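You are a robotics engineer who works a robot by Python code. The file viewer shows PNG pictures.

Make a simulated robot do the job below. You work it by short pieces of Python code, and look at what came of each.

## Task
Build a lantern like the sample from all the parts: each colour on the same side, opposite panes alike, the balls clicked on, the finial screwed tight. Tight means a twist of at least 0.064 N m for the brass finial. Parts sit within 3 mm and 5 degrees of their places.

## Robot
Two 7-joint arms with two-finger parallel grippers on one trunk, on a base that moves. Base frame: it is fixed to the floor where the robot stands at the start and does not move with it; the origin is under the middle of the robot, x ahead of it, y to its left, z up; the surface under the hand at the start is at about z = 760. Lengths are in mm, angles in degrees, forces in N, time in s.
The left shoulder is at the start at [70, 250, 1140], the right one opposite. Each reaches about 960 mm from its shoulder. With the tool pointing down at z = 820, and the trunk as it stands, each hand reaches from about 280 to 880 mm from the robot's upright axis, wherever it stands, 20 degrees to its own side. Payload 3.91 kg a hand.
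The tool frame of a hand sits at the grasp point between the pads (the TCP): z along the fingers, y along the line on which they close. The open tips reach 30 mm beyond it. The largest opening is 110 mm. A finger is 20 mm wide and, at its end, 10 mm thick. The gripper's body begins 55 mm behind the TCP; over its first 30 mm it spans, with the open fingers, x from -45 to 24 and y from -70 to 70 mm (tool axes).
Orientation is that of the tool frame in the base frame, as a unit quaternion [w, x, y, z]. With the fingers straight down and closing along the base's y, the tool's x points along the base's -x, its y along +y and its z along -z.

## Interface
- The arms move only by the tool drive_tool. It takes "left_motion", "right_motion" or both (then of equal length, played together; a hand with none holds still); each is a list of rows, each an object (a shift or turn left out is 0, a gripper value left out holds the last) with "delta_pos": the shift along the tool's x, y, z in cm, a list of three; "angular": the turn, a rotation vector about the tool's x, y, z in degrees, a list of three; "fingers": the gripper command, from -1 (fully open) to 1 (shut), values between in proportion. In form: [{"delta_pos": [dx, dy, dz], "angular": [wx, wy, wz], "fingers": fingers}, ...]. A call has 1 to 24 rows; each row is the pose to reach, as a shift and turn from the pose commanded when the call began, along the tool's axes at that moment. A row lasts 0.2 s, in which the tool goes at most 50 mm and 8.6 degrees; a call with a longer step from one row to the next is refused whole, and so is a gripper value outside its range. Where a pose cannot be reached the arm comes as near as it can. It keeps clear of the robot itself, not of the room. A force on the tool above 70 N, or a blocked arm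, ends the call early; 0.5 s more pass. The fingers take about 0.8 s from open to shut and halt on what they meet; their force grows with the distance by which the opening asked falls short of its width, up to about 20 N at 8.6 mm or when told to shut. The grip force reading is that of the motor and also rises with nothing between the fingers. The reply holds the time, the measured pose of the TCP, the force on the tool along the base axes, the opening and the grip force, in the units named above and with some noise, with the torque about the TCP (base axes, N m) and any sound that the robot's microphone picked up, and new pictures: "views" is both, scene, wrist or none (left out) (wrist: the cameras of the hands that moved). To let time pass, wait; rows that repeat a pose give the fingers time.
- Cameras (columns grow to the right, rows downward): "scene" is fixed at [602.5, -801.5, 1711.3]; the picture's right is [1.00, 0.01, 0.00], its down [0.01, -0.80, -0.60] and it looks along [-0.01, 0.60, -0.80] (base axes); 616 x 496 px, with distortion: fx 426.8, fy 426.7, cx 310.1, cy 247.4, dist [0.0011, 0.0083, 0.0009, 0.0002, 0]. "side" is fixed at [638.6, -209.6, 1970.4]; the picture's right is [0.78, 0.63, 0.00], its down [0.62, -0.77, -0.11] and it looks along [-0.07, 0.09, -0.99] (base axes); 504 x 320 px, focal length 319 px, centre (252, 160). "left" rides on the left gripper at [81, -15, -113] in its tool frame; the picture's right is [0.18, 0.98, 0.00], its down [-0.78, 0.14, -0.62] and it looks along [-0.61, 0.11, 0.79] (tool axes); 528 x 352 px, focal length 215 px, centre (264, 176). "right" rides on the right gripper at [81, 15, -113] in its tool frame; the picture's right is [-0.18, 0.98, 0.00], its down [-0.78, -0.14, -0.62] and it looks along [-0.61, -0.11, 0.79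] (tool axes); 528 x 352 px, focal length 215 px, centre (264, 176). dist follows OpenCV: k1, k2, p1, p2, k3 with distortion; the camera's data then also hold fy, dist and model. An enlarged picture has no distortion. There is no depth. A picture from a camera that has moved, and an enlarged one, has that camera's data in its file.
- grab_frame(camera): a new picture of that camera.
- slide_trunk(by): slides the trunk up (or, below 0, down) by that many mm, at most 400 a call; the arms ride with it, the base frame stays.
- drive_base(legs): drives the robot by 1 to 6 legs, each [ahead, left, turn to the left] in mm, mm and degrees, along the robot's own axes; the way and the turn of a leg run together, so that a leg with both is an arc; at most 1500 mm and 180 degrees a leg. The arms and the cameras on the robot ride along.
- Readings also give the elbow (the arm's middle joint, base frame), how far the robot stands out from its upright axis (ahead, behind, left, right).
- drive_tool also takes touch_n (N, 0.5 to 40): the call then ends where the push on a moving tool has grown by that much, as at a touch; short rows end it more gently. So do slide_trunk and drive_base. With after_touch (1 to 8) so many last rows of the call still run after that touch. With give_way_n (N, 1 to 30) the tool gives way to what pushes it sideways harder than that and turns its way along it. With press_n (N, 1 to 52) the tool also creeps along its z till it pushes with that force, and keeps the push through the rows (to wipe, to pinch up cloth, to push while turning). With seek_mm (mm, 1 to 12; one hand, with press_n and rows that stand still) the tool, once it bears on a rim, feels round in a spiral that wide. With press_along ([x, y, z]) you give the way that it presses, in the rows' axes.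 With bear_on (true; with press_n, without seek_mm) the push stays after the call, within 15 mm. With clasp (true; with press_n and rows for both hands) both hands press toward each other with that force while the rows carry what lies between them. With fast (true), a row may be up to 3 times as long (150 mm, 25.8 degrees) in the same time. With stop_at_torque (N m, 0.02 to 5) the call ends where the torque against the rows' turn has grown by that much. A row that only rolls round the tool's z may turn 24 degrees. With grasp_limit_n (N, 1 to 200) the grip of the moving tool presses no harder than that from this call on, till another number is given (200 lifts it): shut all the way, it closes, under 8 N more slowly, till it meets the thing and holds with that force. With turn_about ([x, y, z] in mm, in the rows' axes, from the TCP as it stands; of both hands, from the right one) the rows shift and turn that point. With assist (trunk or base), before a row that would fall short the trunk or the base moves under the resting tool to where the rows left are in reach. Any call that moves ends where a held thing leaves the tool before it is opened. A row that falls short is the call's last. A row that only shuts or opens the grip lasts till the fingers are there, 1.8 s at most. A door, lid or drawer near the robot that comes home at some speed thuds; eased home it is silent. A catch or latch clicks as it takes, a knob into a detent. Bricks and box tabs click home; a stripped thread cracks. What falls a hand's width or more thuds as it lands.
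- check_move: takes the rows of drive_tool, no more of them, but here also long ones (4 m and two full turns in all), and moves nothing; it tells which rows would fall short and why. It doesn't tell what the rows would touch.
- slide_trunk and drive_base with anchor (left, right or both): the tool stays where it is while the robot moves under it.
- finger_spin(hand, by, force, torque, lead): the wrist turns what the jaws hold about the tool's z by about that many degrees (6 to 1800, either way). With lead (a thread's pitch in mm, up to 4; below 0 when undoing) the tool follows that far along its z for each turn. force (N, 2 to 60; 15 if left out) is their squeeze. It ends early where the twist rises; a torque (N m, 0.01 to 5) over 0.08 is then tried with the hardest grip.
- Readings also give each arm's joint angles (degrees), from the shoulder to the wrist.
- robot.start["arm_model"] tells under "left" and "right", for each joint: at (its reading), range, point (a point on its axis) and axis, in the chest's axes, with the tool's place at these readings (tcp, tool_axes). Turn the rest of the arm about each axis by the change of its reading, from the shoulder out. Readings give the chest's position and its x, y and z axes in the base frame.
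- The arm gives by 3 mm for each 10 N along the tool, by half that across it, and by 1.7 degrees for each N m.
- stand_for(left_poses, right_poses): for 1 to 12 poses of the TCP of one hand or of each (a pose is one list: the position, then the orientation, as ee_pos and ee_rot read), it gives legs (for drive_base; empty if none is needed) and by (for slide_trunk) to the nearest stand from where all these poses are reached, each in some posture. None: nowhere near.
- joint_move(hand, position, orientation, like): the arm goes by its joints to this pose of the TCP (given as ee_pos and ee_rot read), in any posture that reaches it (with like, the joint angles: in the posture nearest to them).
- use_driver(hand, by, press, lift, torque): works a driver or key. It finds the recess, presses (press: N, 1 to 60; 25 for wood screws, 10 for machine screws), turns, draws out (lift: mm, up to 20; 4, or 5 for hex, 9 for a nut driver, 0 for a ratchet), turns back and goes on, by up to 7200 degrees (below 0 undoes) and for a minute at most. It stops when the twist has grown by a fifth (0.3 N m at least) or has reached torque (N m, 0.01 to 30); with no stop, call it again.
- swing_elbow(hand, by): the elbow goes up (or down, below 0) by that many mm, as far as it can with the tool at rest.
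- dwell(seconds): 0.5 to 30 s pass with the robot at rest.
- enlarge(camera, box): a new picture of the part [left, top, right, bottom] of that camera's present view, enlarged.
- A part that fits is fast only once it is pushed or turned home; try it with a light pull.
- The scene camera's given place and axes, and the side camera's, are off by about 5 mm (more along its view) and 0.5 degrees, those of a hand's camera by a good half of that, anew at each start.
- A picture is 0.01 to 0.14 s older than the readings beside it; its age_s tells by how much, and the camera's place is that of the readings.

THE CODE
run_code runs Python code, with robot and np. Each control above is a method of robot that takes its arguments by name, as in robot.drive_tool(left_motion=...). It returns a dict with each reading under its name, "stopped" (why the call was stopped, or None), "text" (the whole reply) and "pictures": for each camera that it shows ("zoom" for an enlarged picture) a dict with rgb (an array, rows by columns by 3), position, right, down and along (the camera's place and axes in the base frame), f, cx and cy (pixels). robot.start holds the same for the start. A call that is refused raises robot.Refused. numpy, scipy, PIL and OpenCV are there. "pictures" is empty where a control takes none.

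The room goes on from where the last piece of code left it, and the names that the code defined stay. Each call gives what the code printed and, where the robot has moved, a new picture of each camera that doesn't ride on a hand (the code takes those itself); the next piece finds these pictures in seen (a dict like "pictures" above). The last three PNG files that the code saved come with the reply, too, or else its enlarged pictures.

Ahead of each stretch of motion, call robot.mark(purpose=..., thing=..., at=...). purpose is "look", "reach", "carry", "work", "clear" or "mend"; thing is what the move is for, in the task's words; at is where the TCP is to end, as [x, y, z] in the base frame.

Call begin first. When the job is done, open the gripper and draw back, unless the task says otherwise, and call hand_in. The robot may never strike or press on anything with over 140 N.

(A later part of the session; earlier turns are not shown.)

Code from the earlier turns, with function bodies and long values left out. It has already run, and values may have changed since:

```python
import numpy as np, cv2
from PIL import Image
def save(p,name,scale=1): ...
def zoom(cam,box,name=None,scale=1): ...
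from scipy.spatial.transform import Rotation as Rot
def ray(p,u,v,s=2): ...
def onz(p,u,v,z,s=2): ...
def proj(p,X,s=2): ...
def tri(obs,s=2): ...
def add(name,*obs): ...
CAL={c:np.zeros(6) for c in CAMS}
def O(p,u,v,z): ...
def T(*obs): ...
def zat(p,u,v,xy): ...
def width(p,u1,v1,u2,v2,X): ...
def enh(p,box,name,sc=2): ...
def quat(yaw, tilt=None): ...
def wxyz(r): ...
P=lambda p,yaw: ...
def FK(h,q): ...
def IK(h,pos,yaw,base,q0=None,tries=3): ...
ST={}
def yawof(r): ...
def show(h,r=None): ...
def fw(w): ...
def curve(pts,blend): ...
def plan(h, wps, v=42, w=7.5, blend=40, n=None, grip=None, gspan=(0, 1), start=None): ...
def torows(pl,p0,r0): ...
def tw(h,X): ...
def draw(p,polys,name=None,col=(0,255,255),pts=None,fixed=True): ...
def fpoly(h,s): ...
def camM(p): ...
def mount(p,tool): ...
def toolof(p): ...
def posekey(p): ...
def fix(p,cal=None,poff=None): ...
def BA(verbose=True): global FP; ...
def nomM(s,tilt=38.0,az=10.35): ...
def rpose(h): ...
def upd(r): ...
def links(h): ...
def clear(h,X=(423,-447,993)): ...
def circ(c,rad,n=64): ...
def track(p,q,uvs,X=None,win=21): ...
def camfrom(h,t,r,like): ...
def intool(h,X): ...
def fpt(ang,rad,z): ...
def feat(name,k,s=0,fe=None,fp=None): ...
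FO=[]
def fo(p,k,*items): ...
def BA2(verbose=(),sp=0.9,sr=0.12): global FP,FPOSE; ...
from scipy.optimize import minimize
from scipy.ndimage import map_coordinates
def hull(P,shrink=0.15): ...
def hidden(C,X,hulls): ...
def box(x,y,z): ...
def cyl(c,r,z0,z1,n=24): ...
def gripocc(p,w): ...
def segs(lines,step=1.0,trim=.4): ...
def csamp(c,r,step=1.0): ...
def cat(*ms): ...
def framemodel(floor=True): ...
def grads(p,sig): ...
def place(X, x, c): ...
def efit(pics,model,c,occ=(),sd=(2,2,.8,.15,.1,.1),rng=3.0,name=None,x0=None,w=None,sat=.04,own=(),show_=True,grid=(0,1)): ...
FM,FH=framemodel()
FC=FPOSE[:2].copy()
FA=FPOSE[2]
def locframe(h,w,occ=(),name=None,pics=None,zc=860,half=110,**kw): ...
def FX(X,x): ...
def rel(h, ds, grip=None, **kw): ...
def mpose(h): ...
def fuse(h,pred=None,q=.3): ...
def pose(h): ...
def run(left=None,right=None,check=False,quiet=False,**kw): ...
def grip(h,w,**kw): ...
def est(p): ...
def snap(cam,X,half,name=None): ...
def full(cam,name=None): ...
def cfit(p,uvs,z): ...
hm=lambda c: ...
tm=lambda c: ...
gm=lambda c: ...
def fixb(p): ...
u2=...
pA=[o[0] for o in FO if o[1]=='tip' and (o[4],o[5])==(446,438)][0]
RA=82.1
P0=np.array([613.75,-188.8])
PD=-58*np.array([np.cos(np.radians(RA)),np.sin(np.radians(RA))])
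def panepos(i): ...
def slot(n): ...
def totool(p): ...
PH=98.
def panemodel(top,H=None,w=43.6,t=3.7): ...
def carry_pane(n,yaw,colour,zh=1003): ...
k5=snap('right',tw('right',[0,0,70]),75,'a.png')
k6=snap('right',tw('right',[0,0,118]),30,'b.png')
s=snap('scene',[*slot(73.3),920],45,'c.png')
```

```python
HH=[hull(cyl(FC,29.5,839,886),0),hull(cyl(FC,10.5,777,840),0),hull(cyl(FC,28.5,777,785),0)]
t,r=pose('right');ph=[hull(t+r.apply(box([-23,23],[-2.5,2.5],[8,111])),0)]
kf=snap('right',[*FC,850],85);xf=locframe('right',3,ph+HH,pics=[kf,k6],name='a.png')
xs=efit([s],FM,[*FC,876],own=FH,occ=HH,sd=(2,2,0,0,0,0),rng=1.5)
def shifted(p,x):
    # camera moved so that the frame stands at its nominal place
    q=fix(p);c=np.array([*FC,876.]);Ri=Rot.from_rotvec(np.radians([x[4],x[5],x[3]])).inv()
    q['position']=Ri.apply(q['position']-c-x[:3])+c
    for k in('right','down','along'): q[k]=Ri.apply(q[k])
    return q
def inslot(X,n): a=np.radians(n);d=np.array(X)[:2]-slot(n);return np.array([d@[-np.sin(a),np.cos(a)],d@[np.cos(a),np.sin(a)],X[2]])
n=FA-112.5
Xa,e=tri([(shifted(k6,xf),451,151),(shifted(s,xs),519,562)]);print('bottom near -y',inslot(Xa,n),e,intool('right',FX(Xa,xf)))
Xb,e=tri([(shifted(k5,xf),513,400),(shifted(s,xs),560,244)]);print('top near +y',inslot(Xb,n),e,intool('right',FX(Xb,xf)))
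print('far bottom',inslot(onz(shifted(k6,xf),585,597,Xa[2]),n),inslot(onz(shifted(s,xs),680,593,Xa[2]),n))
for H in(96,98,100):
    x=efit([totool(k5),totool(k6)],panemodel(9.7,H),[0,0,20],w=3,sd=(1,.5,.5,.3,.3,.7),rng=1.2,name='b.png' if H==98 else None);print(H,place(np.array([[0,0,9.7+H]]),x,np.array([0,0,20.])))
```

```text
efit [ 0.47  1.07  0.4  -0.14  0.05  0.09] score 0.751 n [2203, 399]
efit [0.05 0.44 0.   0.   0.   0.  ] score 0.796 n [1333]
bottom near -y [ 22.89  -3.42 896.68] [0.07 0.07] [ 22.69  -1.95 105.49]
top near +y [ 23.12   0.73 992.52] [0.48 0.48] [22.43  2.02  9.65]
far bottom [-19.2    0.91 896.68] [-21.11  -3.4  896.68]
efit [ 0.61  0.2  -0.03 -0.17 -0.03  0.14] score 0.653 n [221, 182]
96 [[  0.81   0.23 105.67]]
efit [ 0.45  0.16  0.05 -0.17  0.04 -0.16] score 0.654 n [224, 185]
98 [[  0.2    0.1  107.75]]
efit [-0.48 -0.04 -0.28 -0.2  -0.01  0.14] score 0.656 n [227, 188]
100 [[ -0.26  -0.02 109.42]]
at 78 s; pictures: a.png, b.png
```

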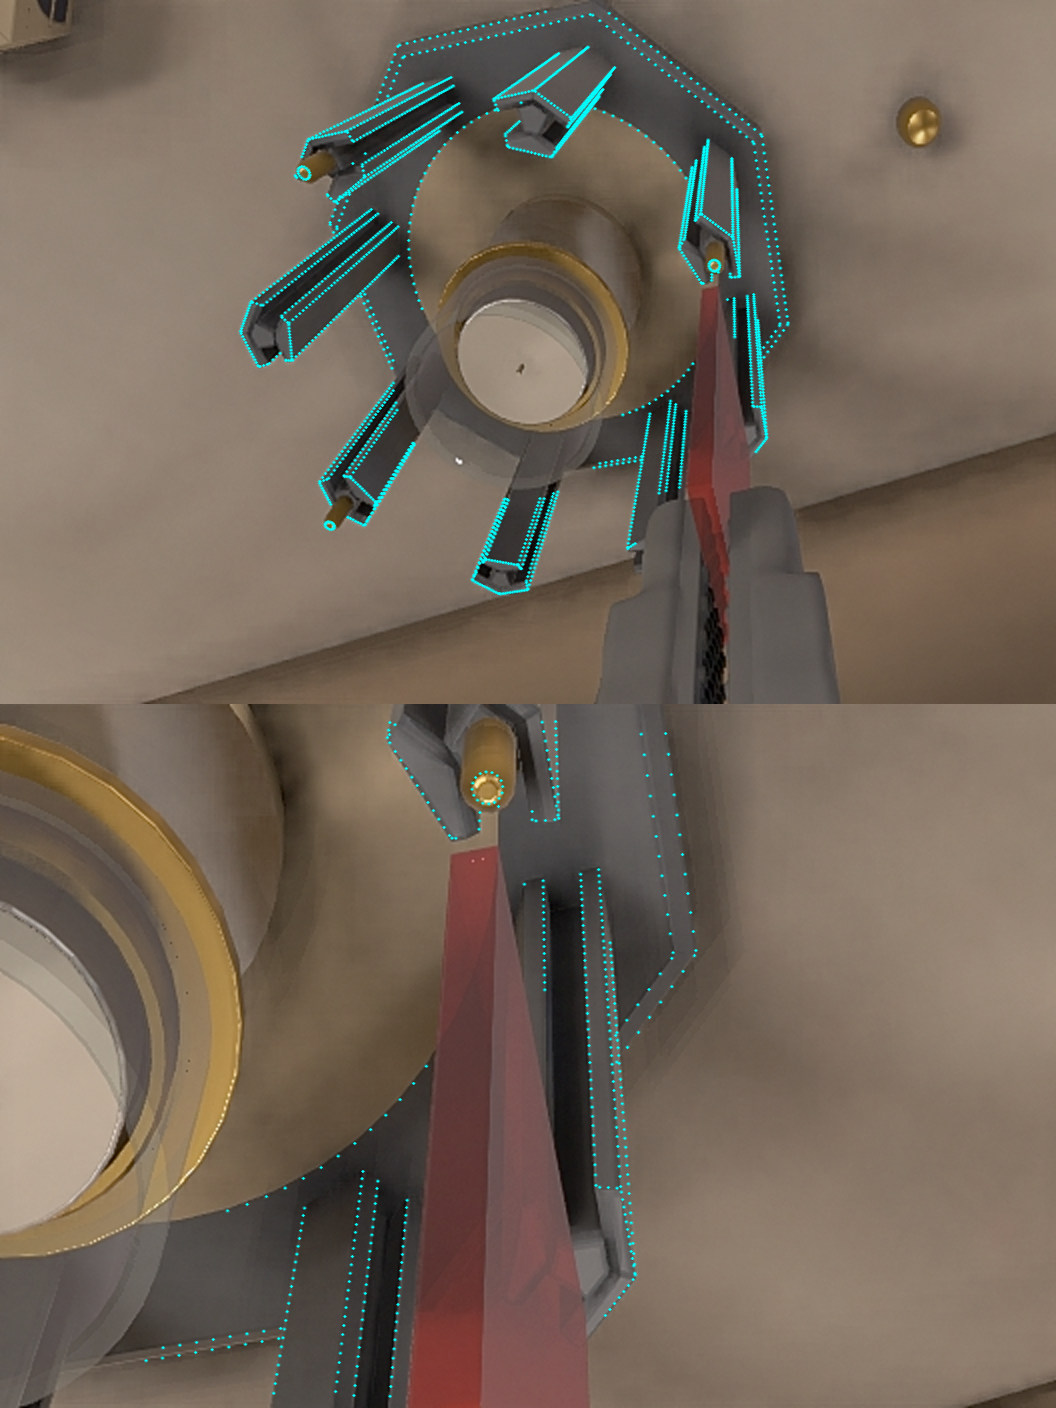

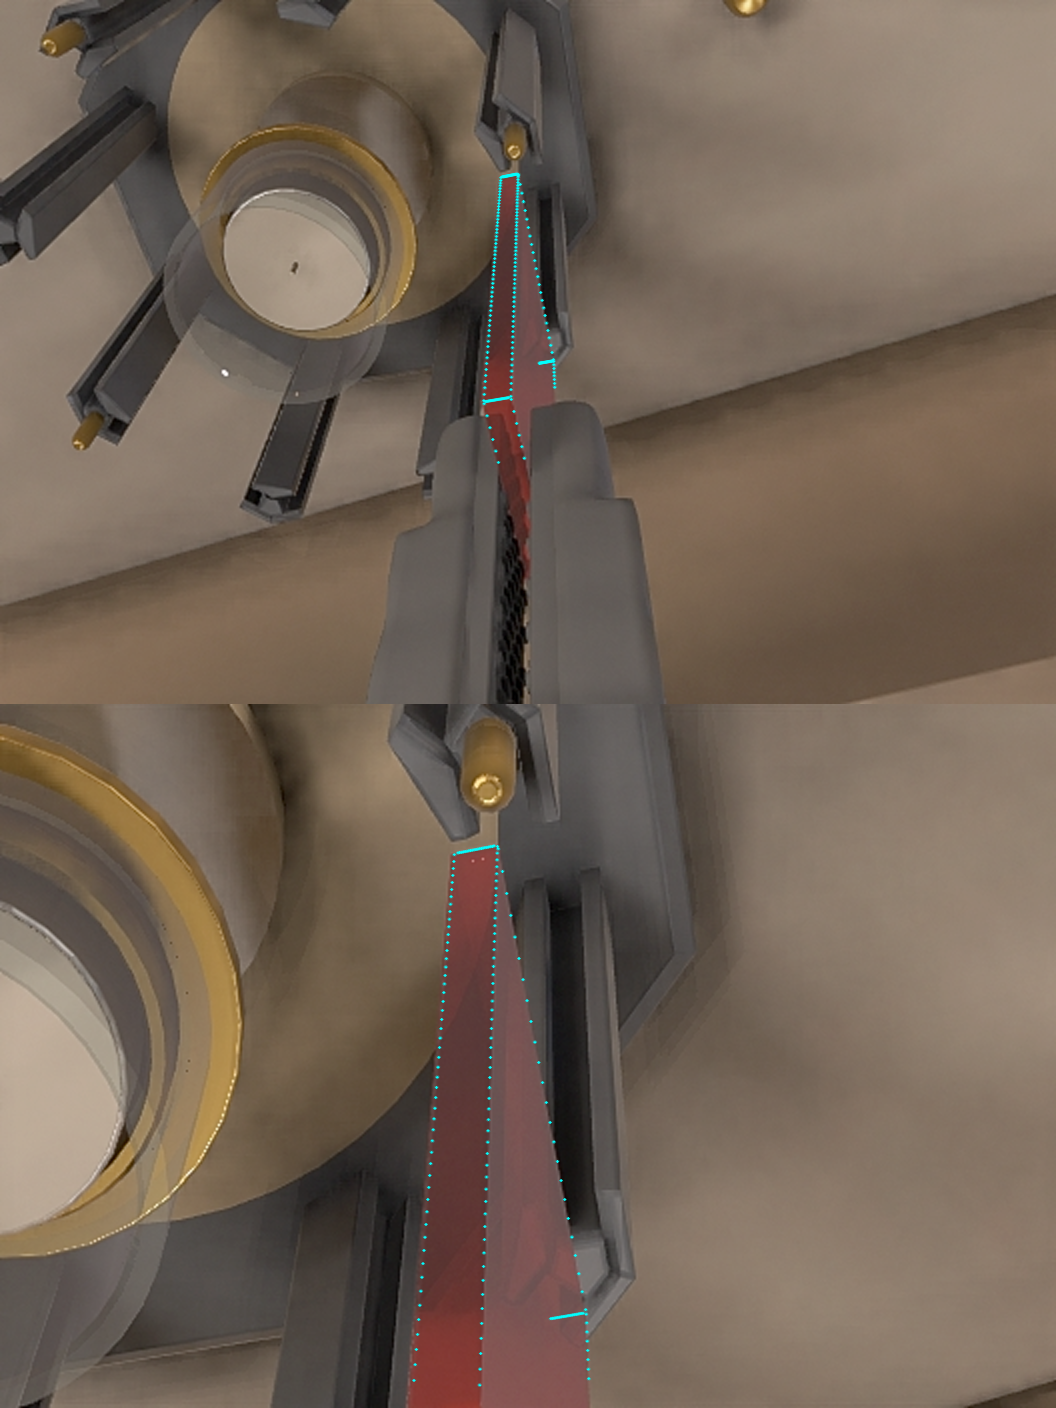

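```python
PH=96.
def measure_pane(n,name=None,extra=()):
    t,r=pose('right');ph=[hull(t+r.apply(box([-23,23],[-2.5,2.5],[8,108])),0)]
    k5=snap('right',tw('right',[0,0,70]),75);k6=snap('right',tw('right',[0,0,116]),30);kf=snap('right',[*FC,850],85)
    xf=locframe('right',3,ph+HH+list(extra),pics=[kf,k6])
    c=np.array([0,0,20.]);x=efit([totool(k6),totool(k5)],panemodel(9.7,96,43.8,4.0),c,w=3,sd=(1,.4,.6,.25,.2,.6),rng=1.5,name=name,x0=[0,.1,0,0,0,0])
    return dict(n=n,xf=xf,x=x,pics=(k5,k6,kf))
def pane_target(M,z):
    # tool pose that puts the pane's bottom centre on the slot's axis at height z
    n,xf,x=M['n'],M['xf'],M['x'];t,r=pose('right');c=np.array([0,0,20.])
    b=place(np.array([[0,0,9.7+96]]),x,c)[0];Rp=Rot.from_rotvec(np.radians([x[4],x[5],x[3]]));Rf=Rot.from_rotvec(np.radians([xf[4],xf[5],xf[3]]))
    y=yawof(r);yw=min([n+90,n-90],key=lambda a:abs((a-y+180)%360-180))
    Rt=Rf*quat(yw)*Rp.inv();return FX([*slot(n),z],xf)-Rt.apply(b),Rt,b
def report(M):
    t,r=pose('right');tg,Rt,b=pane_target(M,890);B=t+r.apply(b);xf=M['xf']
    Bn=Rot.from_rotvec(np.radians([xf[4],xf[5],xf[3]])).inv().apply(B-[*FC,876]-xf[:3])+[*FC,876]
    print('bottom in slot (along, out, z)',inslot(Bn,M['n']),'in tool',b,'turn',np.degrees((r.inv()*Rt).as_rotvec()));return Bn
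def insert_pane(M,tn=4):
    Bn=report(M);a,Rt,b=pane_target(M,min(Bn[2]-3,892.5));e,_,_=pane_target(M,773.5)
    p0=pose('right')[0];r_=run(right=plan('right',[(a,Rt),(e,Rt)],v=9,blend=1.5),touch_n=tn);print('travel',pose('right')[0]-p0,'expected',776.8-Bn[2]);return r_
M=measure_pane(FA-112.5,'a.png');insert_pane(M)
s=snap('scene',[*FC,850],40,'c.png');k7=snap('right',tw('right',[0,0,30]),90,'b.png')
```

```text
efit [ 0.48  1.06  0.41 -0.14  0.05  0.09] score 0.752 n [2210, 405]
efit [ 0.6   0.06 -0.25 -0.07 -0.04  0.11] score 0.667 n [187, 227]
bottom in slot (along, out, z) [  0.99  -1.27 896.82] in tool [  0.76   0.12 105.45] turn [-0.07  0.18  0.26]
right t 83.4 p [781.51 236.73 883.88] yaw 162.9 lean [0.14 0.07] F [0.4, -0.4, 1.1] Tq [-0.06, 0.02, 0.01] w 3.0 gf 20.3 j [  70.  -13.  -90.   43. -107.   79. -105.] stop stopped in row 16 (right hand): the force on the tool changed by as much as was asked; the commanded pose now lies on the row's line, as far along as the tool got
["stopped in row 16 (right hand): the force on the tool changed by as much as was asked; the commanded pose now lies on the row's line, as far along as the tool got"]
travel [   1.44    0.7  -118.83] expected -120.01594500887313
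at 83 s; pictures: scene, side, a.png, c.png, b.png
```

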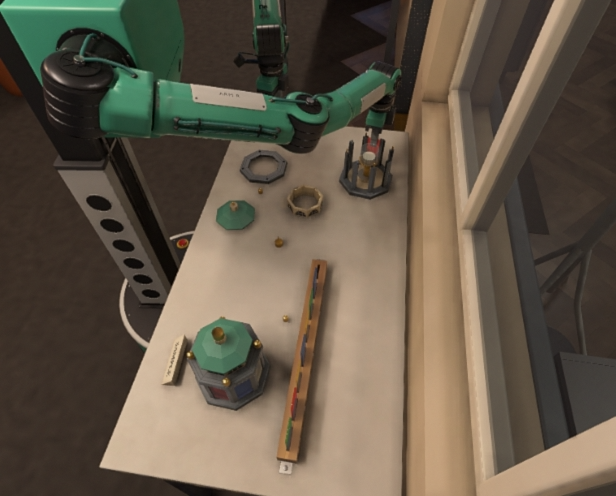

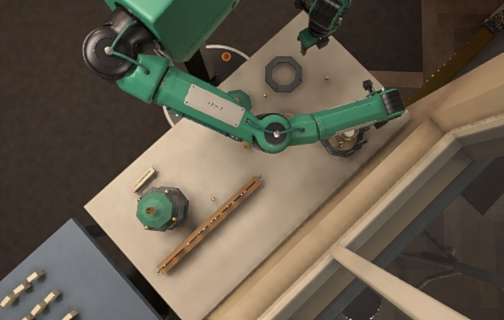

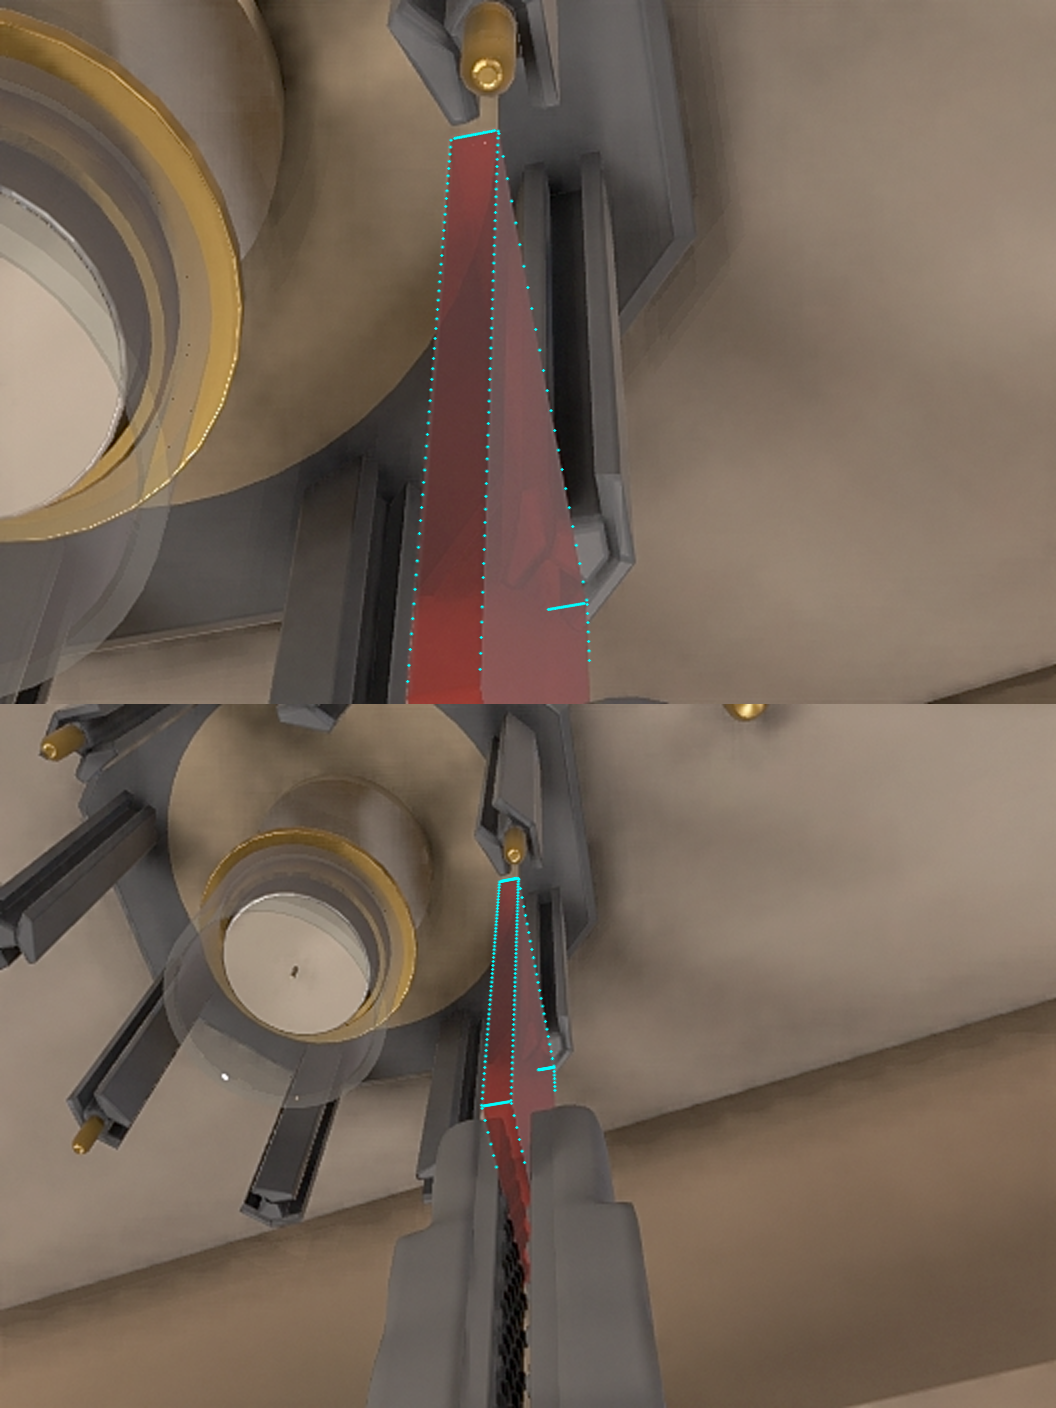

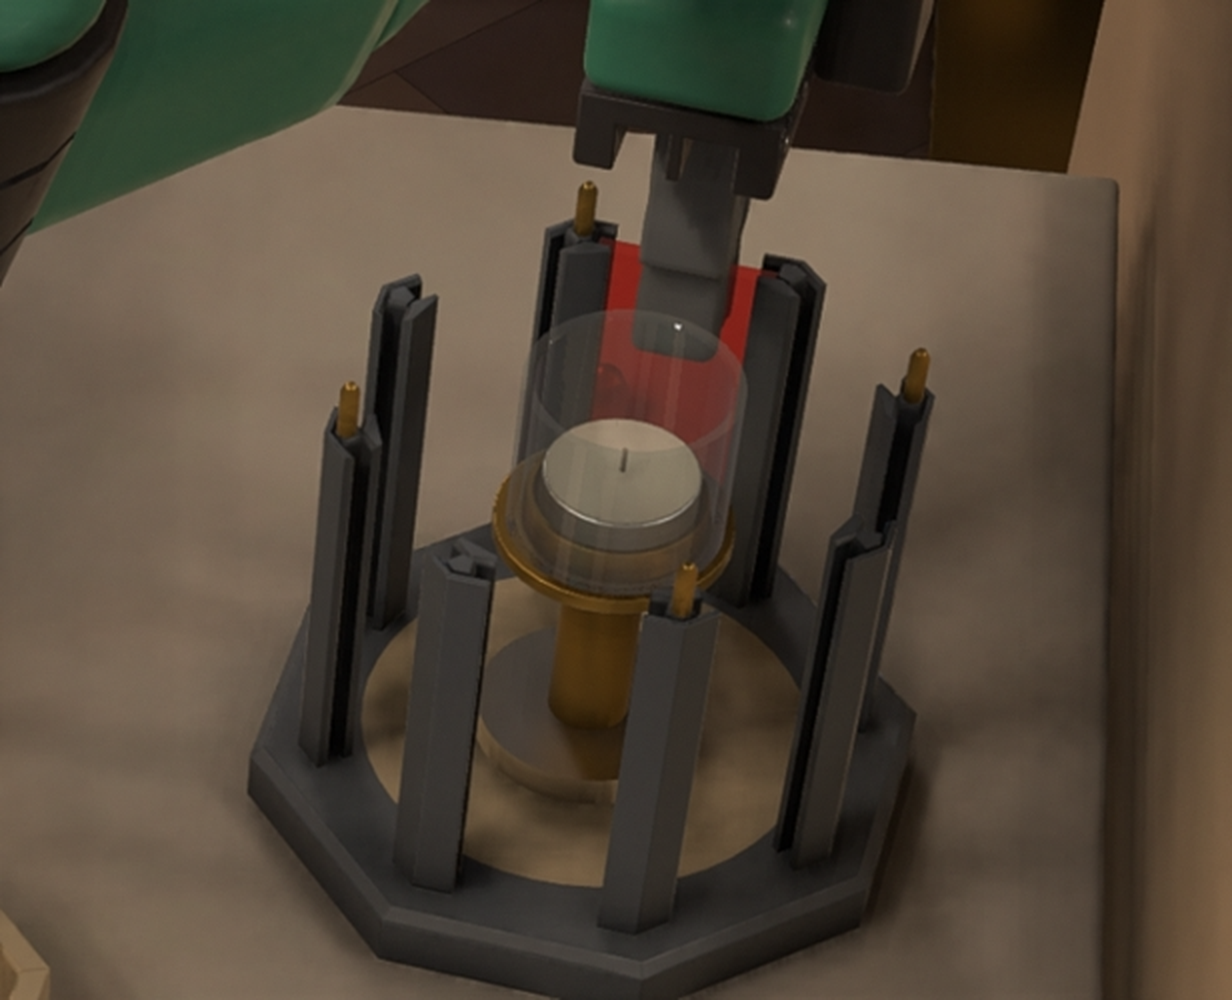

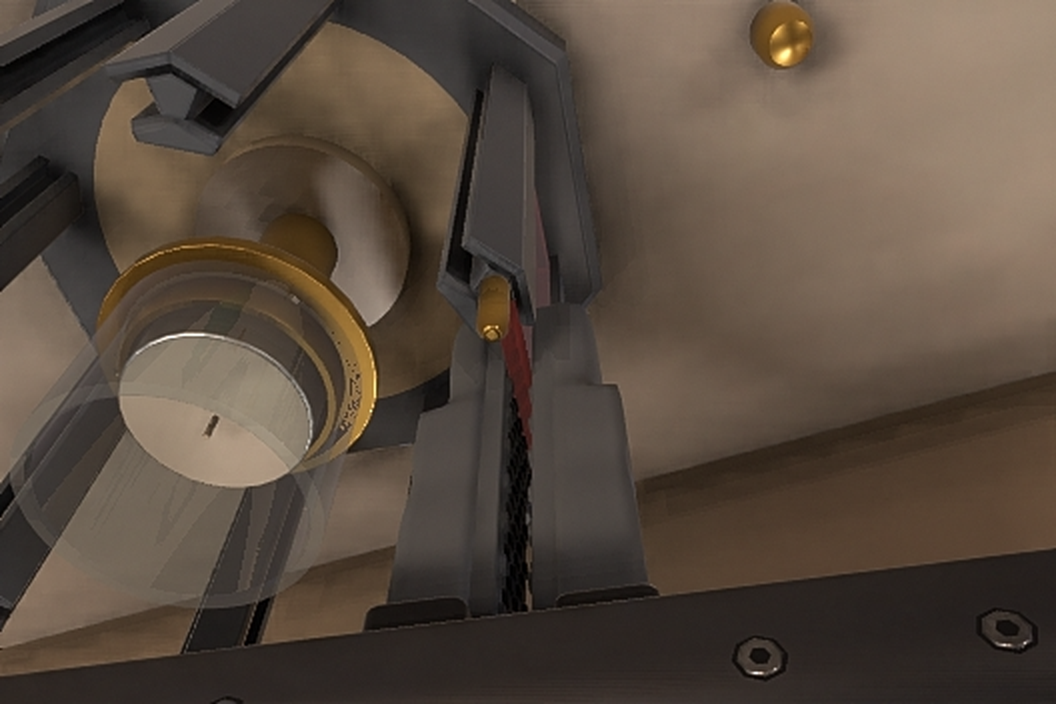

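```python
def fetch_pane(i,colour,prev):
    robot.mark(purpose='clear',thing=prev+' pane',at=[*pose('right')[0][:2],935])
    grip('right',16)
    robot.mark(purpose='reach',thing=colour+' pane',at=[*panepos(i),871.3])
    p,r=pose('right');tg=panepos(i)
    pr=plan('right',[([p[0],p[1],912],'h'),([p[0],p[1],955],None),([*tg,950],RA),([*tg,871.3],RA)],blend=[3,35,45])
    c=run(right=pr,check=True)
    if 'every row' not in c['text']: return False
    r_=run(right=pr);print(clear('right'))
    if r_['stopped']: return False
    kk=snap('right',tw('right',[0,0,30]),50);x=efit([totool(kk)],tuple(a[panemodel(9.7,96,43.8,4)[0][:,2]<70] for a in panemodel(9.7,96,43.8,4)),[0,0,20],w=16,sd=(1.5,2,.5,.3,.3,.3),rng=3)
    if abs(x[1])>3 or abs(x[0])>3.5: save(kk,'a.png',2);print('off');return False
    grip('right',0);return 2<ST['right_grip_width']<5
if fetch_pane(1,'blue','red'):
    carry_pane(FA-67.5,FA-157.5,'blue',1000);M=measure_pane(FA-67.5,'a.png');report(M)
    s=snap('scene',[*FC,880],50,'c.png')
```

```text
right t 83.9 p [781.63 236.83 883.69] yaw 163.0 lean [0.09 0.03] F [0.0, -0.3, 0.6] Tq [0.0, -0.02, -0.03] w 16.1 gf 0.1 j [  70.  -13.  -90.   43. -107.   79. -105.] stop None
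18 rows: every row is in reach
right t 88.5 p [ 605.9  -246.6   870.54] yaw 82.1 lean [-0.01  0.08] F [0.3, 0.3, -0.1] Tq [0.0, -0.01, 0.04] w 16.1 gf 0.1 j [  55.   63.  -83.  112. -114.   74.  -30.] stop None
[197. 140. 140. 269.]
efit [-0.1  -0.57 -1.16 -0.04  0.04 -0.58] score 0.747 n [177]
right t 89.1 p [ 605.93 -246.79  870.31] yaw 82.2 lean [-0.03  0.11] F [-1.4, 0.4, -0.2] Tq [0.0, 0.05, -0.02] w 3.3 gf 20.2 j [  55.   63.  -83.  112. -114.   74.  -30.] stop None
18 rows: every row is in reach
right t 93.9 p [ 732.89  231.16 1000.12] yaw 28.4 lean [-0.1  -0.11] F [-0.5, 0.3, -0.4] Tq [0.01, -0.04, 0.01] w 3.3 gf 20.0 j [  73.   -6.  -80.   66. -110.   94.   42.] stop None
efit [-1.32  0.02  0.6  -0.04  0.07 -0.1 ] score 0.777 n [2211, 450]
efit [-1.82 -0.25  0.53 -0.25 -0.15  0.37] score 0.677 n [187, 227]
bottom in slot (along, out, z) [  0.76  -0.59 893.29] in tool [ -1.27  -0.03 106.22] turn [ 0.21 -0.11  0.34]
at 94 s; pictures: scene, side, a.png, c.png
```

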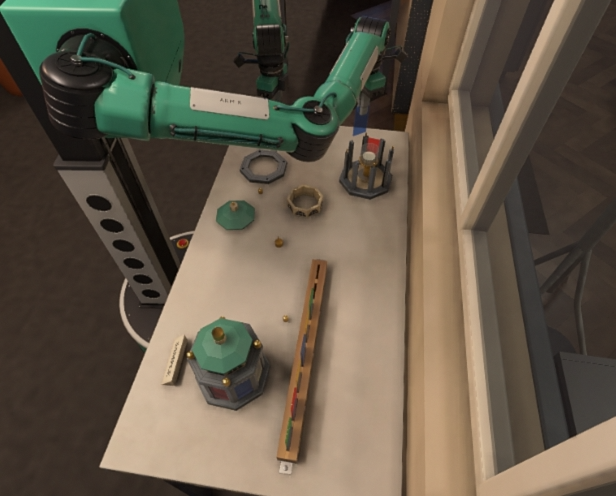

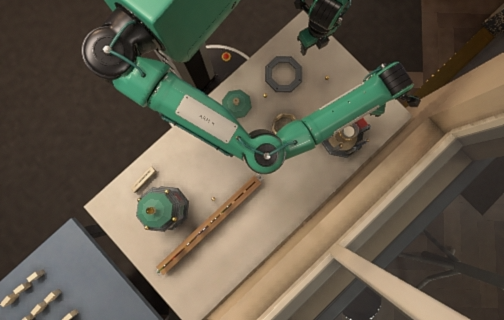

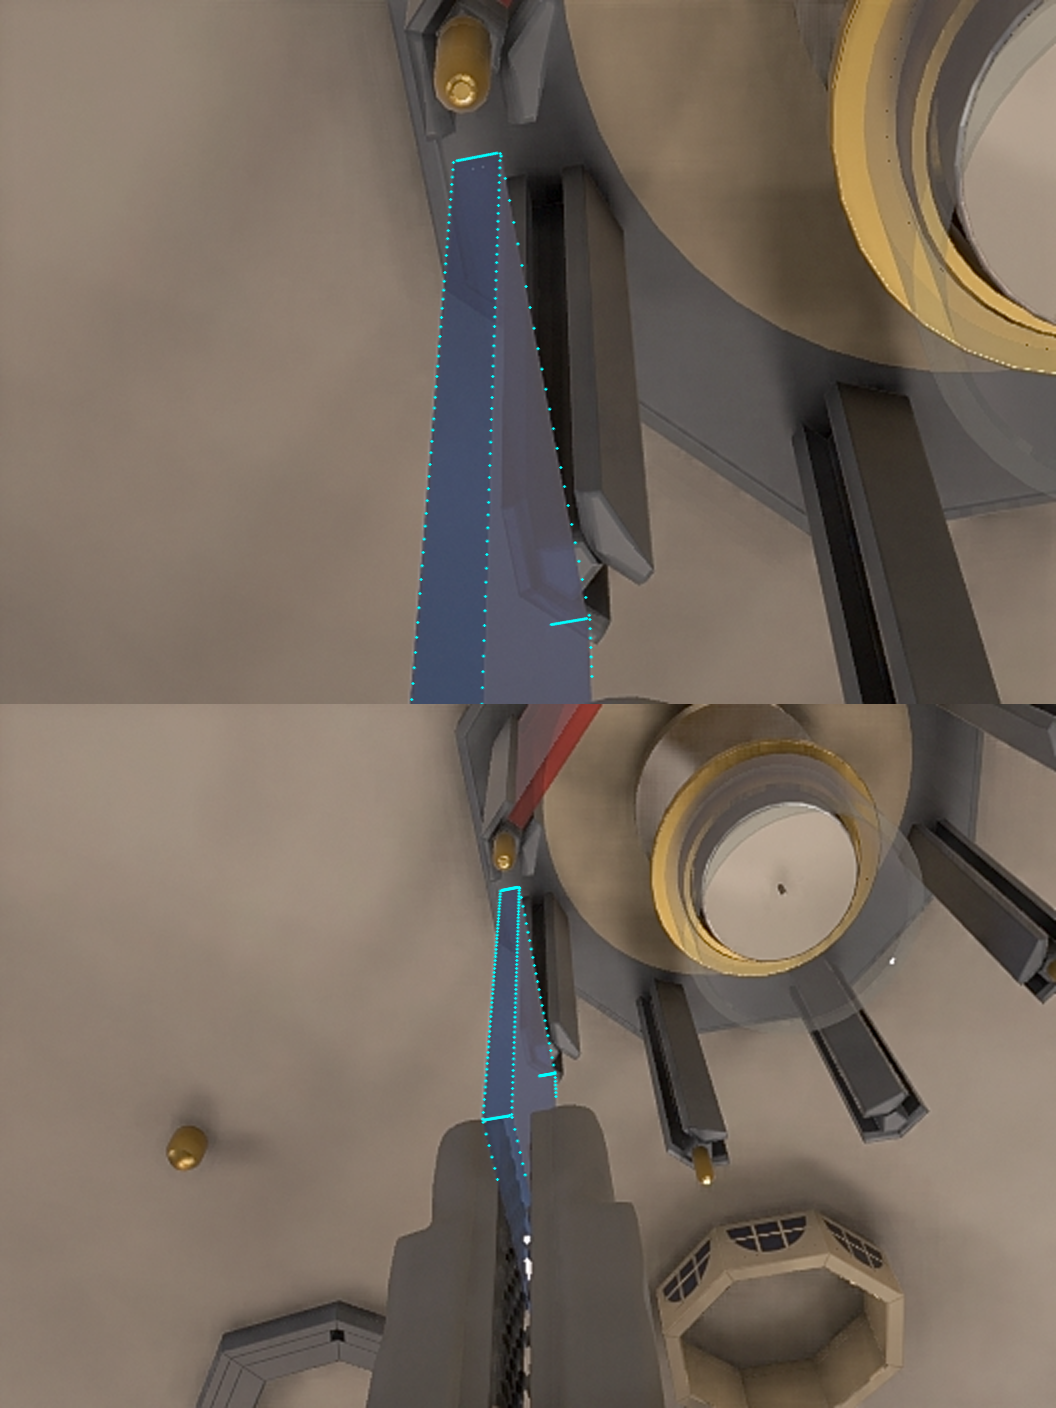

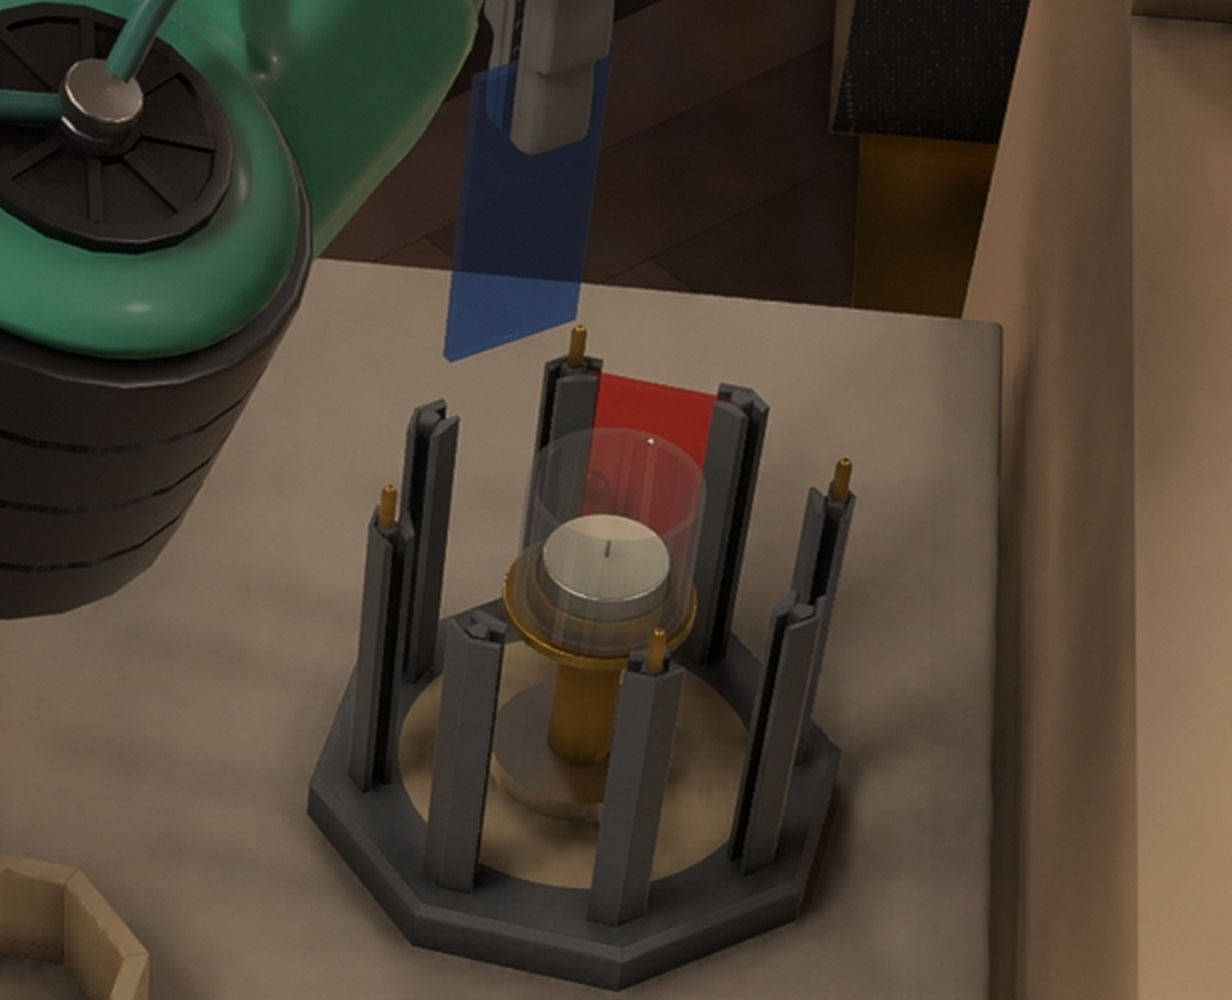

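```python
CAL['raw']=np.zeros(6)
def rawpic(q,fn):
    # q: corrected picture; fn=(R,t): X -> R X + t
    Rr,tt_=fn;o={k:v for k,v in q.items() if k!='_M'};o['cam']='raw';o['position']=Rr.apply(q['position'])+tt_
    for k in('right','down','along'): o[k]=Rr.apply(q[k])
    return o
def scene_in_hand(s,xs,xf):
    q=shifted(s,xs);Rf=Rot.from_rotvec(np.radians([xf[4],xf[5],xf[3]]));c=np.array([*FC,876.])
    return rawpic(q,(Rf,c+xf[:3]-Rf.apply(c)))
def raw_tool(q,h): t,r=pose(h);return rawpic(q,(r.inv(),-r.inv().apply(t)))
def efit(pics,model,c,occ=(),sd=(2,2,.8,.15,.1,.1),rng=3.0,name=None,x0=None,w=None,sat=.04,own=(),show_=True,grid=(0,1),nshow=2):
    c=np.array(c,float);sd=np.array(sd,float);x0=np.zeros(6) if x0 is None else np.array(x0,float);D=[]
    for i,p in enumerate(pics):
        X,Tn=model[i] if isinstance(model,list) else model
        q=fix(p);C=q['position'];H,W=p['rgb'].shape[:2];X1=place(X,x0,c);uv=proj(q,X1,1)
        oc=list(occ)+(gripocc(p,w) if (w is not None and p['cam'] in('left','right')) else [])
        ok=(uv[:,0]>6)&(uv[:,0]<W-6)&(uv[:,1]>6)&(uv[:,1]<H-6)&~hidden(C,X1,oc)&~hidden(C,X,own)
        d=proj(q,X1+Tn*.1,1)-uv;ln=np.linalg.norm(d,axis=1);d/=ln[:,None]+1e-9;sc=q['f']/np.linalg.norm(c-C)
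        wt=np.clip(ln/(.1*sc),0,1)[ok]
        D.append((p,q,X[ok],np.stack([-d[ok,1],d[ok,0]],1),sc,wt))
    Wt=sum(d[5].sum() for d in D)
    def score(x,mm):
        s=0
        for p,q,Xv,n,sc,wt in D:
            if not len(Xv): continue
            g=grads(p,round(max(.8,mm*sc),1));uv=proj(q,place(Xv,x,c),1)-.5;co=[uv[:,1],uv[:,0]]
            a,b,cc=[map_coordinates(g[i],co,order=1,mode='nearest') for i in range(3)]
            e=np.sqrt(np.maximum(a*n[:,0]**2+2*b*n[:,0]*n[:,1]+cc*n[:,1]**2,0));s+=(wt*e/(e+sat)).sum()
        return s/Wt
    free=sd>0;best=x0.copy()
    if rng:
        gs=np.arange(-rng,rng+.01,.3);bs=-1
        for a in gs:
            for b in gs:
                x=x0.copy();x[grid[0]]+=a;x[grid[1]]+=b;s=score(x,.3)-.002*(((x-x0)[free]/sd[free])**2).sum()
                if s>bs: bs,best=s,x
    for mm in(.3,.15,.05,.05):
        def f(y):
            x=x0.copy();x[free]=y;return -score(x,mm)+.001*(((x-x0)[free]/sd[free])**2).sum()
        y=best[free];st=np.minimum(sd[free],np.array([.3,.3,.5,.4,.4,.4])[free])*max(mm,.1)/.3+.02
        r=minimize(f,y,method='Nelder-Mead',options=dict(initial_simplex=np.vstack([y,y+np.diag(st)]),xatol=.005,fatol=1e-6,maxfev=700));best=x0.copy();best[free]=r.x
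    efit.score=score(best,.05)
    if show_: print('efit',best,'score %.3f'%efit.score,'n',[len(d[2]) for d in D])
    if name:
        ims=[]
        for p,q,Xv,n,sc,wt in D[:nshow]:
            im=cv2.resize(np.clip((p['rgb']/255.)**.75*255,0,255).astype(np.uint8),None,fx=2,fy=2,interpolation=cv2.INTER_CUBIC)
            if len(Xv):
                for u,v in proj(q,place(Xv,best,c))-.5: cv2.circle(im,(int(u*16),int(v*16)),14,(0,255,255),-1,cv2.LINE_AA,4)
            ims.append(cv2.resize(im,(int(im.shape[1]*560/im.shape[0]),560),interpolation=cv2.INTER_AREA) if len(D[:nshow])>1 else im)
        Image.fromarray(np.hstack(ims)).save(name)
    return best
def panesil(C,top=9.7,H=96,w=43.8,t=4.):
    a,b=w/2,t/2;L=[]
    for sx in(-1,1):
        for sy in(-1,1):
            if (sx*C[0]>a)!=(sy*C[1]>b): L.append(([sx*a,sy*b,top+35],[sx*a,sy*b,top+H]))
    sy=np.sign(C[1]);sx=np.sign(C[0]);L+=[([a,sy*b,top+H],[-a,sy*b,top+H]),([sx*a,b,top+H],[sx*a,-b,top+H])]
    ms=[segs([l],.25 if np.linalg.norm(np.array(l[0])-l[1])>40 else .4) for l in L];return cat(*ms)
def measure_pane(n,name=None):
    t,r=pose('right');ph=[hull(t+r.apply(box([-23,23],[-2.5,2.5],[8,108])),0)]
    k5=snap('right',tw('right',[0,0,70]),75);k6=snap('right',tw('right',[0,0,116]),30);kf=snap('right',[*FC,850],85)
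    xf=locframe('right',3,ph+HH,pics=[kf,k6]);sf=efit.score
    s0=snap('scene',[*FC,840],40);xs=efit([s0],FM,[*FC,876],own=FH,occ=HH+ph,sd=(2,2,0,.3,0,0),rng=1.5)
    s=snap('scene',t+r.apply([0,0,85]),40);st=raw_tool(scene_in_hand(s,xs,xf),'right');pm=panemodel(9.7,96,43.8,4.0)
    c=np.array([0,0,20.]);x=efit([totool(k6),st,totool(k5)],[pm,panesil(st['position']),pm],c,w=3,sd=(1.2,.4,.8,.25,.2,.5),rng=1.8,name=name,x0=[0,.1,0,0,0,0])
    return dict(n=n,xf=xf,x=x,pics=(k5,k6,kf),ok=sf>.66 and efit.score>.55)
M=measure_pane(FA-67.5,'a.png');report(M)
```

```text
efit [-1.32  0.02  0.59 -0.04  0.07 -0.1 ] score 0.777 n [2211, 450]
efit [-0.17 -0.43  0.   -0.04  0.    0.  ] score 0.761 n [2165]
efit [-0.3   0.05 -2.58 -0.07 -0.06 -0.08] score 0.735 n [187, 230, 227]
bottom in slot (along, out, z) [ -0.1   -0.76 896.4 ] in tool [ -0.43   0.14 103.12] turn [0.12 0.34 0.16]
at 94 s; pictures: a.png
```

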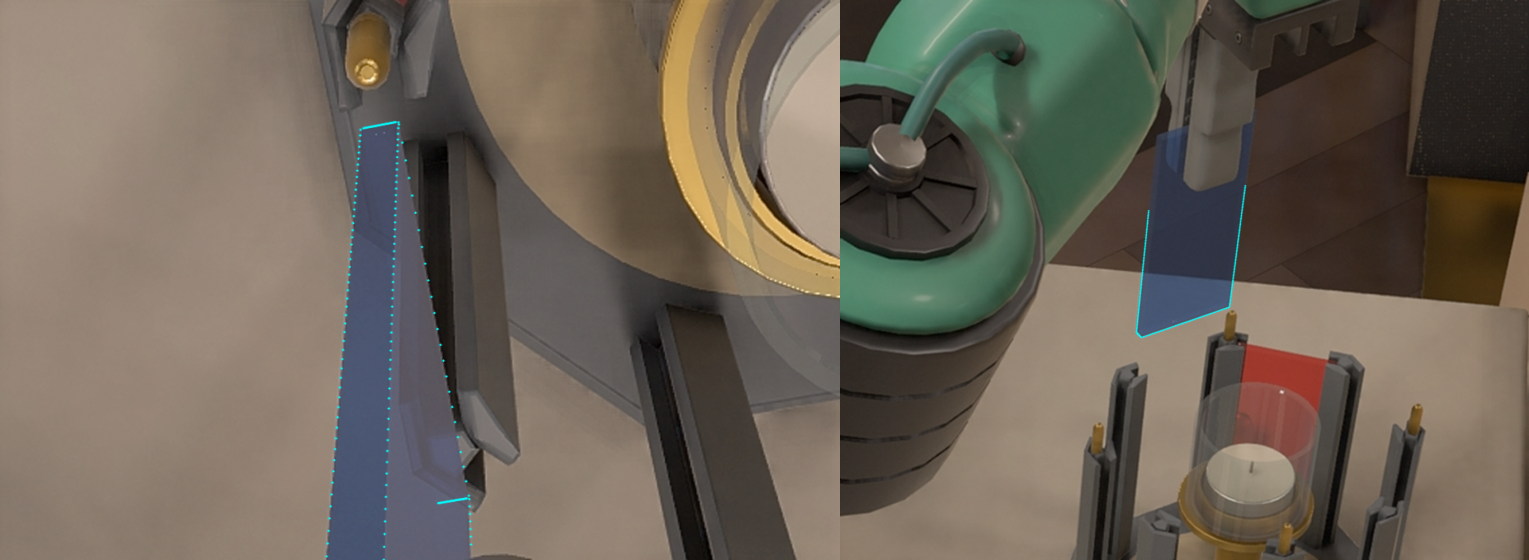

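```python
def measure_pane(n,name=None):
    t,r=pose('right');ph=[hull(t+r.apply(box([-23,23],[-2.5,2.5],[8,108])),0)]
    k5=snap('right',tw('right',[0,0,70]),75);k6=snap('right',tw('right',[0,0,116]),30);kf=snap('right',[*FC,850],85)
    xf=locframe('right',3,ph+HH,pics=[kf,k6]);sf=efit.score
    s=snap('scene',(t+r.apply([0,0,85])+np.array([*FC,830]))/2,44);xs=efit([s],FM,[*FC,876],own=FH,occ=HH+ph,sd=(2,2,0,.3,0,0),rng=1.5)
    st=raw_tool(scene_in_hand(s,xs,xf),'right');pm=panemodel(9.7,96,43.8,4.0)
    c=np.array([0,0,20.]);x=efit([totool(k6),st,totool(k5)],[pm,panesil(st['position']),pm],c,w=3,sd=(1.2,.4,1.2,.25,.2,.4),rng=2.4,grid=(0,2),name=name,x0=[0,.1,0,0,0,0])
    return dict(n=n,xf=xf,x=x,pics=(k5,k6,kf),ok=sf>.66 and efit.score>.55)
def seated(M,r_,p0):
    Bz=M['Bz'];tr=p0[2]-pose('right')[0][2];return r_['stopped'] and abs(tr-(Bz-776.8))<3
def do_insert(M):
    M['Bz']=report(M)[2];p0=pose('right')[0];r_=insert_pane(M);ok=seated(M,r_,p0);print('seated',ok);return ok
M=measure_pane(FA-67.5)
if M['ok'] and do_insert(M):
    if fetch_pane(2,'green','blue'):
        carry_pane(FA-157.5,FA-67.5,'green',1000);M=measure_pane(FA-157.5,'a.png');report(M)
```

```text
efit [-1.32  0.02  0.59 -0.04  0.07 -0.1 ] score 0.777 n [2211, 450]
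efit [-0.05 -0.22  0.   -0.07  0.    0.  ] score 0.770 n [2049]
efit [-0.37  0.05 -2.44 -0.1  -0.06 -0.09] score 0.738 n [187, 230, 227]
bottom in slot (along, out, z) [ -0.02  -0.76 896.26] in tool [ -0.5    0.14 103.26] turn [0.12 0.34 0.18]
bottom in slot (along, out, z) [ -0.02  -0.76 896.26] in tool [ -0.5    0.14 103.26] turn [0.12 0.34 0.18]
right t 99.7 p [732.84 231.45 880.13] yaw 28.0 lean [0.14 0.13] F [-0.6, 0.7, 0.3] Tq [-0.04, 0.01, 0.03] w 3.3 gf 20.1 j [  65.   -7.  -86.   59. -115.   83.   38.] stop stopped in row 16 (right hand): the force on the tool changed by as much as was asked; the commanded pose now lies on the row's line, as far along as the tool got
["stopped in row 16 (right hand): the force on the tool changed by as much as was asked; the commanded pose now lies on the row's line, as far along as the tool got"]
travel [  -0.05    0.29 -119.99] expected -119.45933427093814
seated True
right t 100.4 p [732.89 231.4  880.03] yaw 28.0 lean [0.13 0.12] F [0.3, -0.2, -0.4] Tq [0.01, 0.05, 0.0] w 16.0 gf 0.0 j [  65.   -7.  -86.   59. -115.   83.   38.] stop None
19 rows: every row is in reach
right t 105.4 p [ 598.08 -303.61  870.81] yaw 82.2 lean [0.07 0.  ] F [0.5, -0.2, -0.1] Tq [0.01, 0.01, 0.0] w 16.0 gf 0.0 j [  59.   69.  -89.  111. -111.   68.  -36.] stop None
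[243. 164. 149. 225.]
efit [-0.98 -1.76 -0.66  0.03  0.18 -0.31] score 0.747 n [177]
right t 106.0 p [ 597.92 -303.62  870.49] yaw 82.2 lean [ 0.03 -0.02] F [-1.1, 0.1, -0.2] Tq [0.0, 0.09, -0.02] w 3.3 gf 19.9 j [  59.   69.  -89.  111. -111.   68.  -36.] stop None
19 rows: every row is in reach
right t 110.3 p [ 817.87  206.86 1000.46] yaw 118.3 lean [-0.05  0.04] F [0.4, -0.7, -0.9] Tq [0.06, -0.01, 0.02] w 3.3 gf 19.9 j [  80.   -8.  -86.   48. -101.   87.  -62.] stop None
efit [-0.12 -0.34 -0.03 -0.03  0.04 -0.04] score 0.749 n [2209, 401]
efit [-0.11 -0.28  0.   -0.06  0.    0.  ] score 0.767 n [2102]
efit [-0.57  0.1  -2.08  0.04 -0.05 -0.  ] score 0.768 n [187, 230, 227]
bottom in slot (along, out, z) [ -0.02   1.56 896.81] in tool [ -0.57   0.17 103.62] turn [-0.02 -0.04 -0.01]
at 110 s; pictures: scene, side, a.png
```

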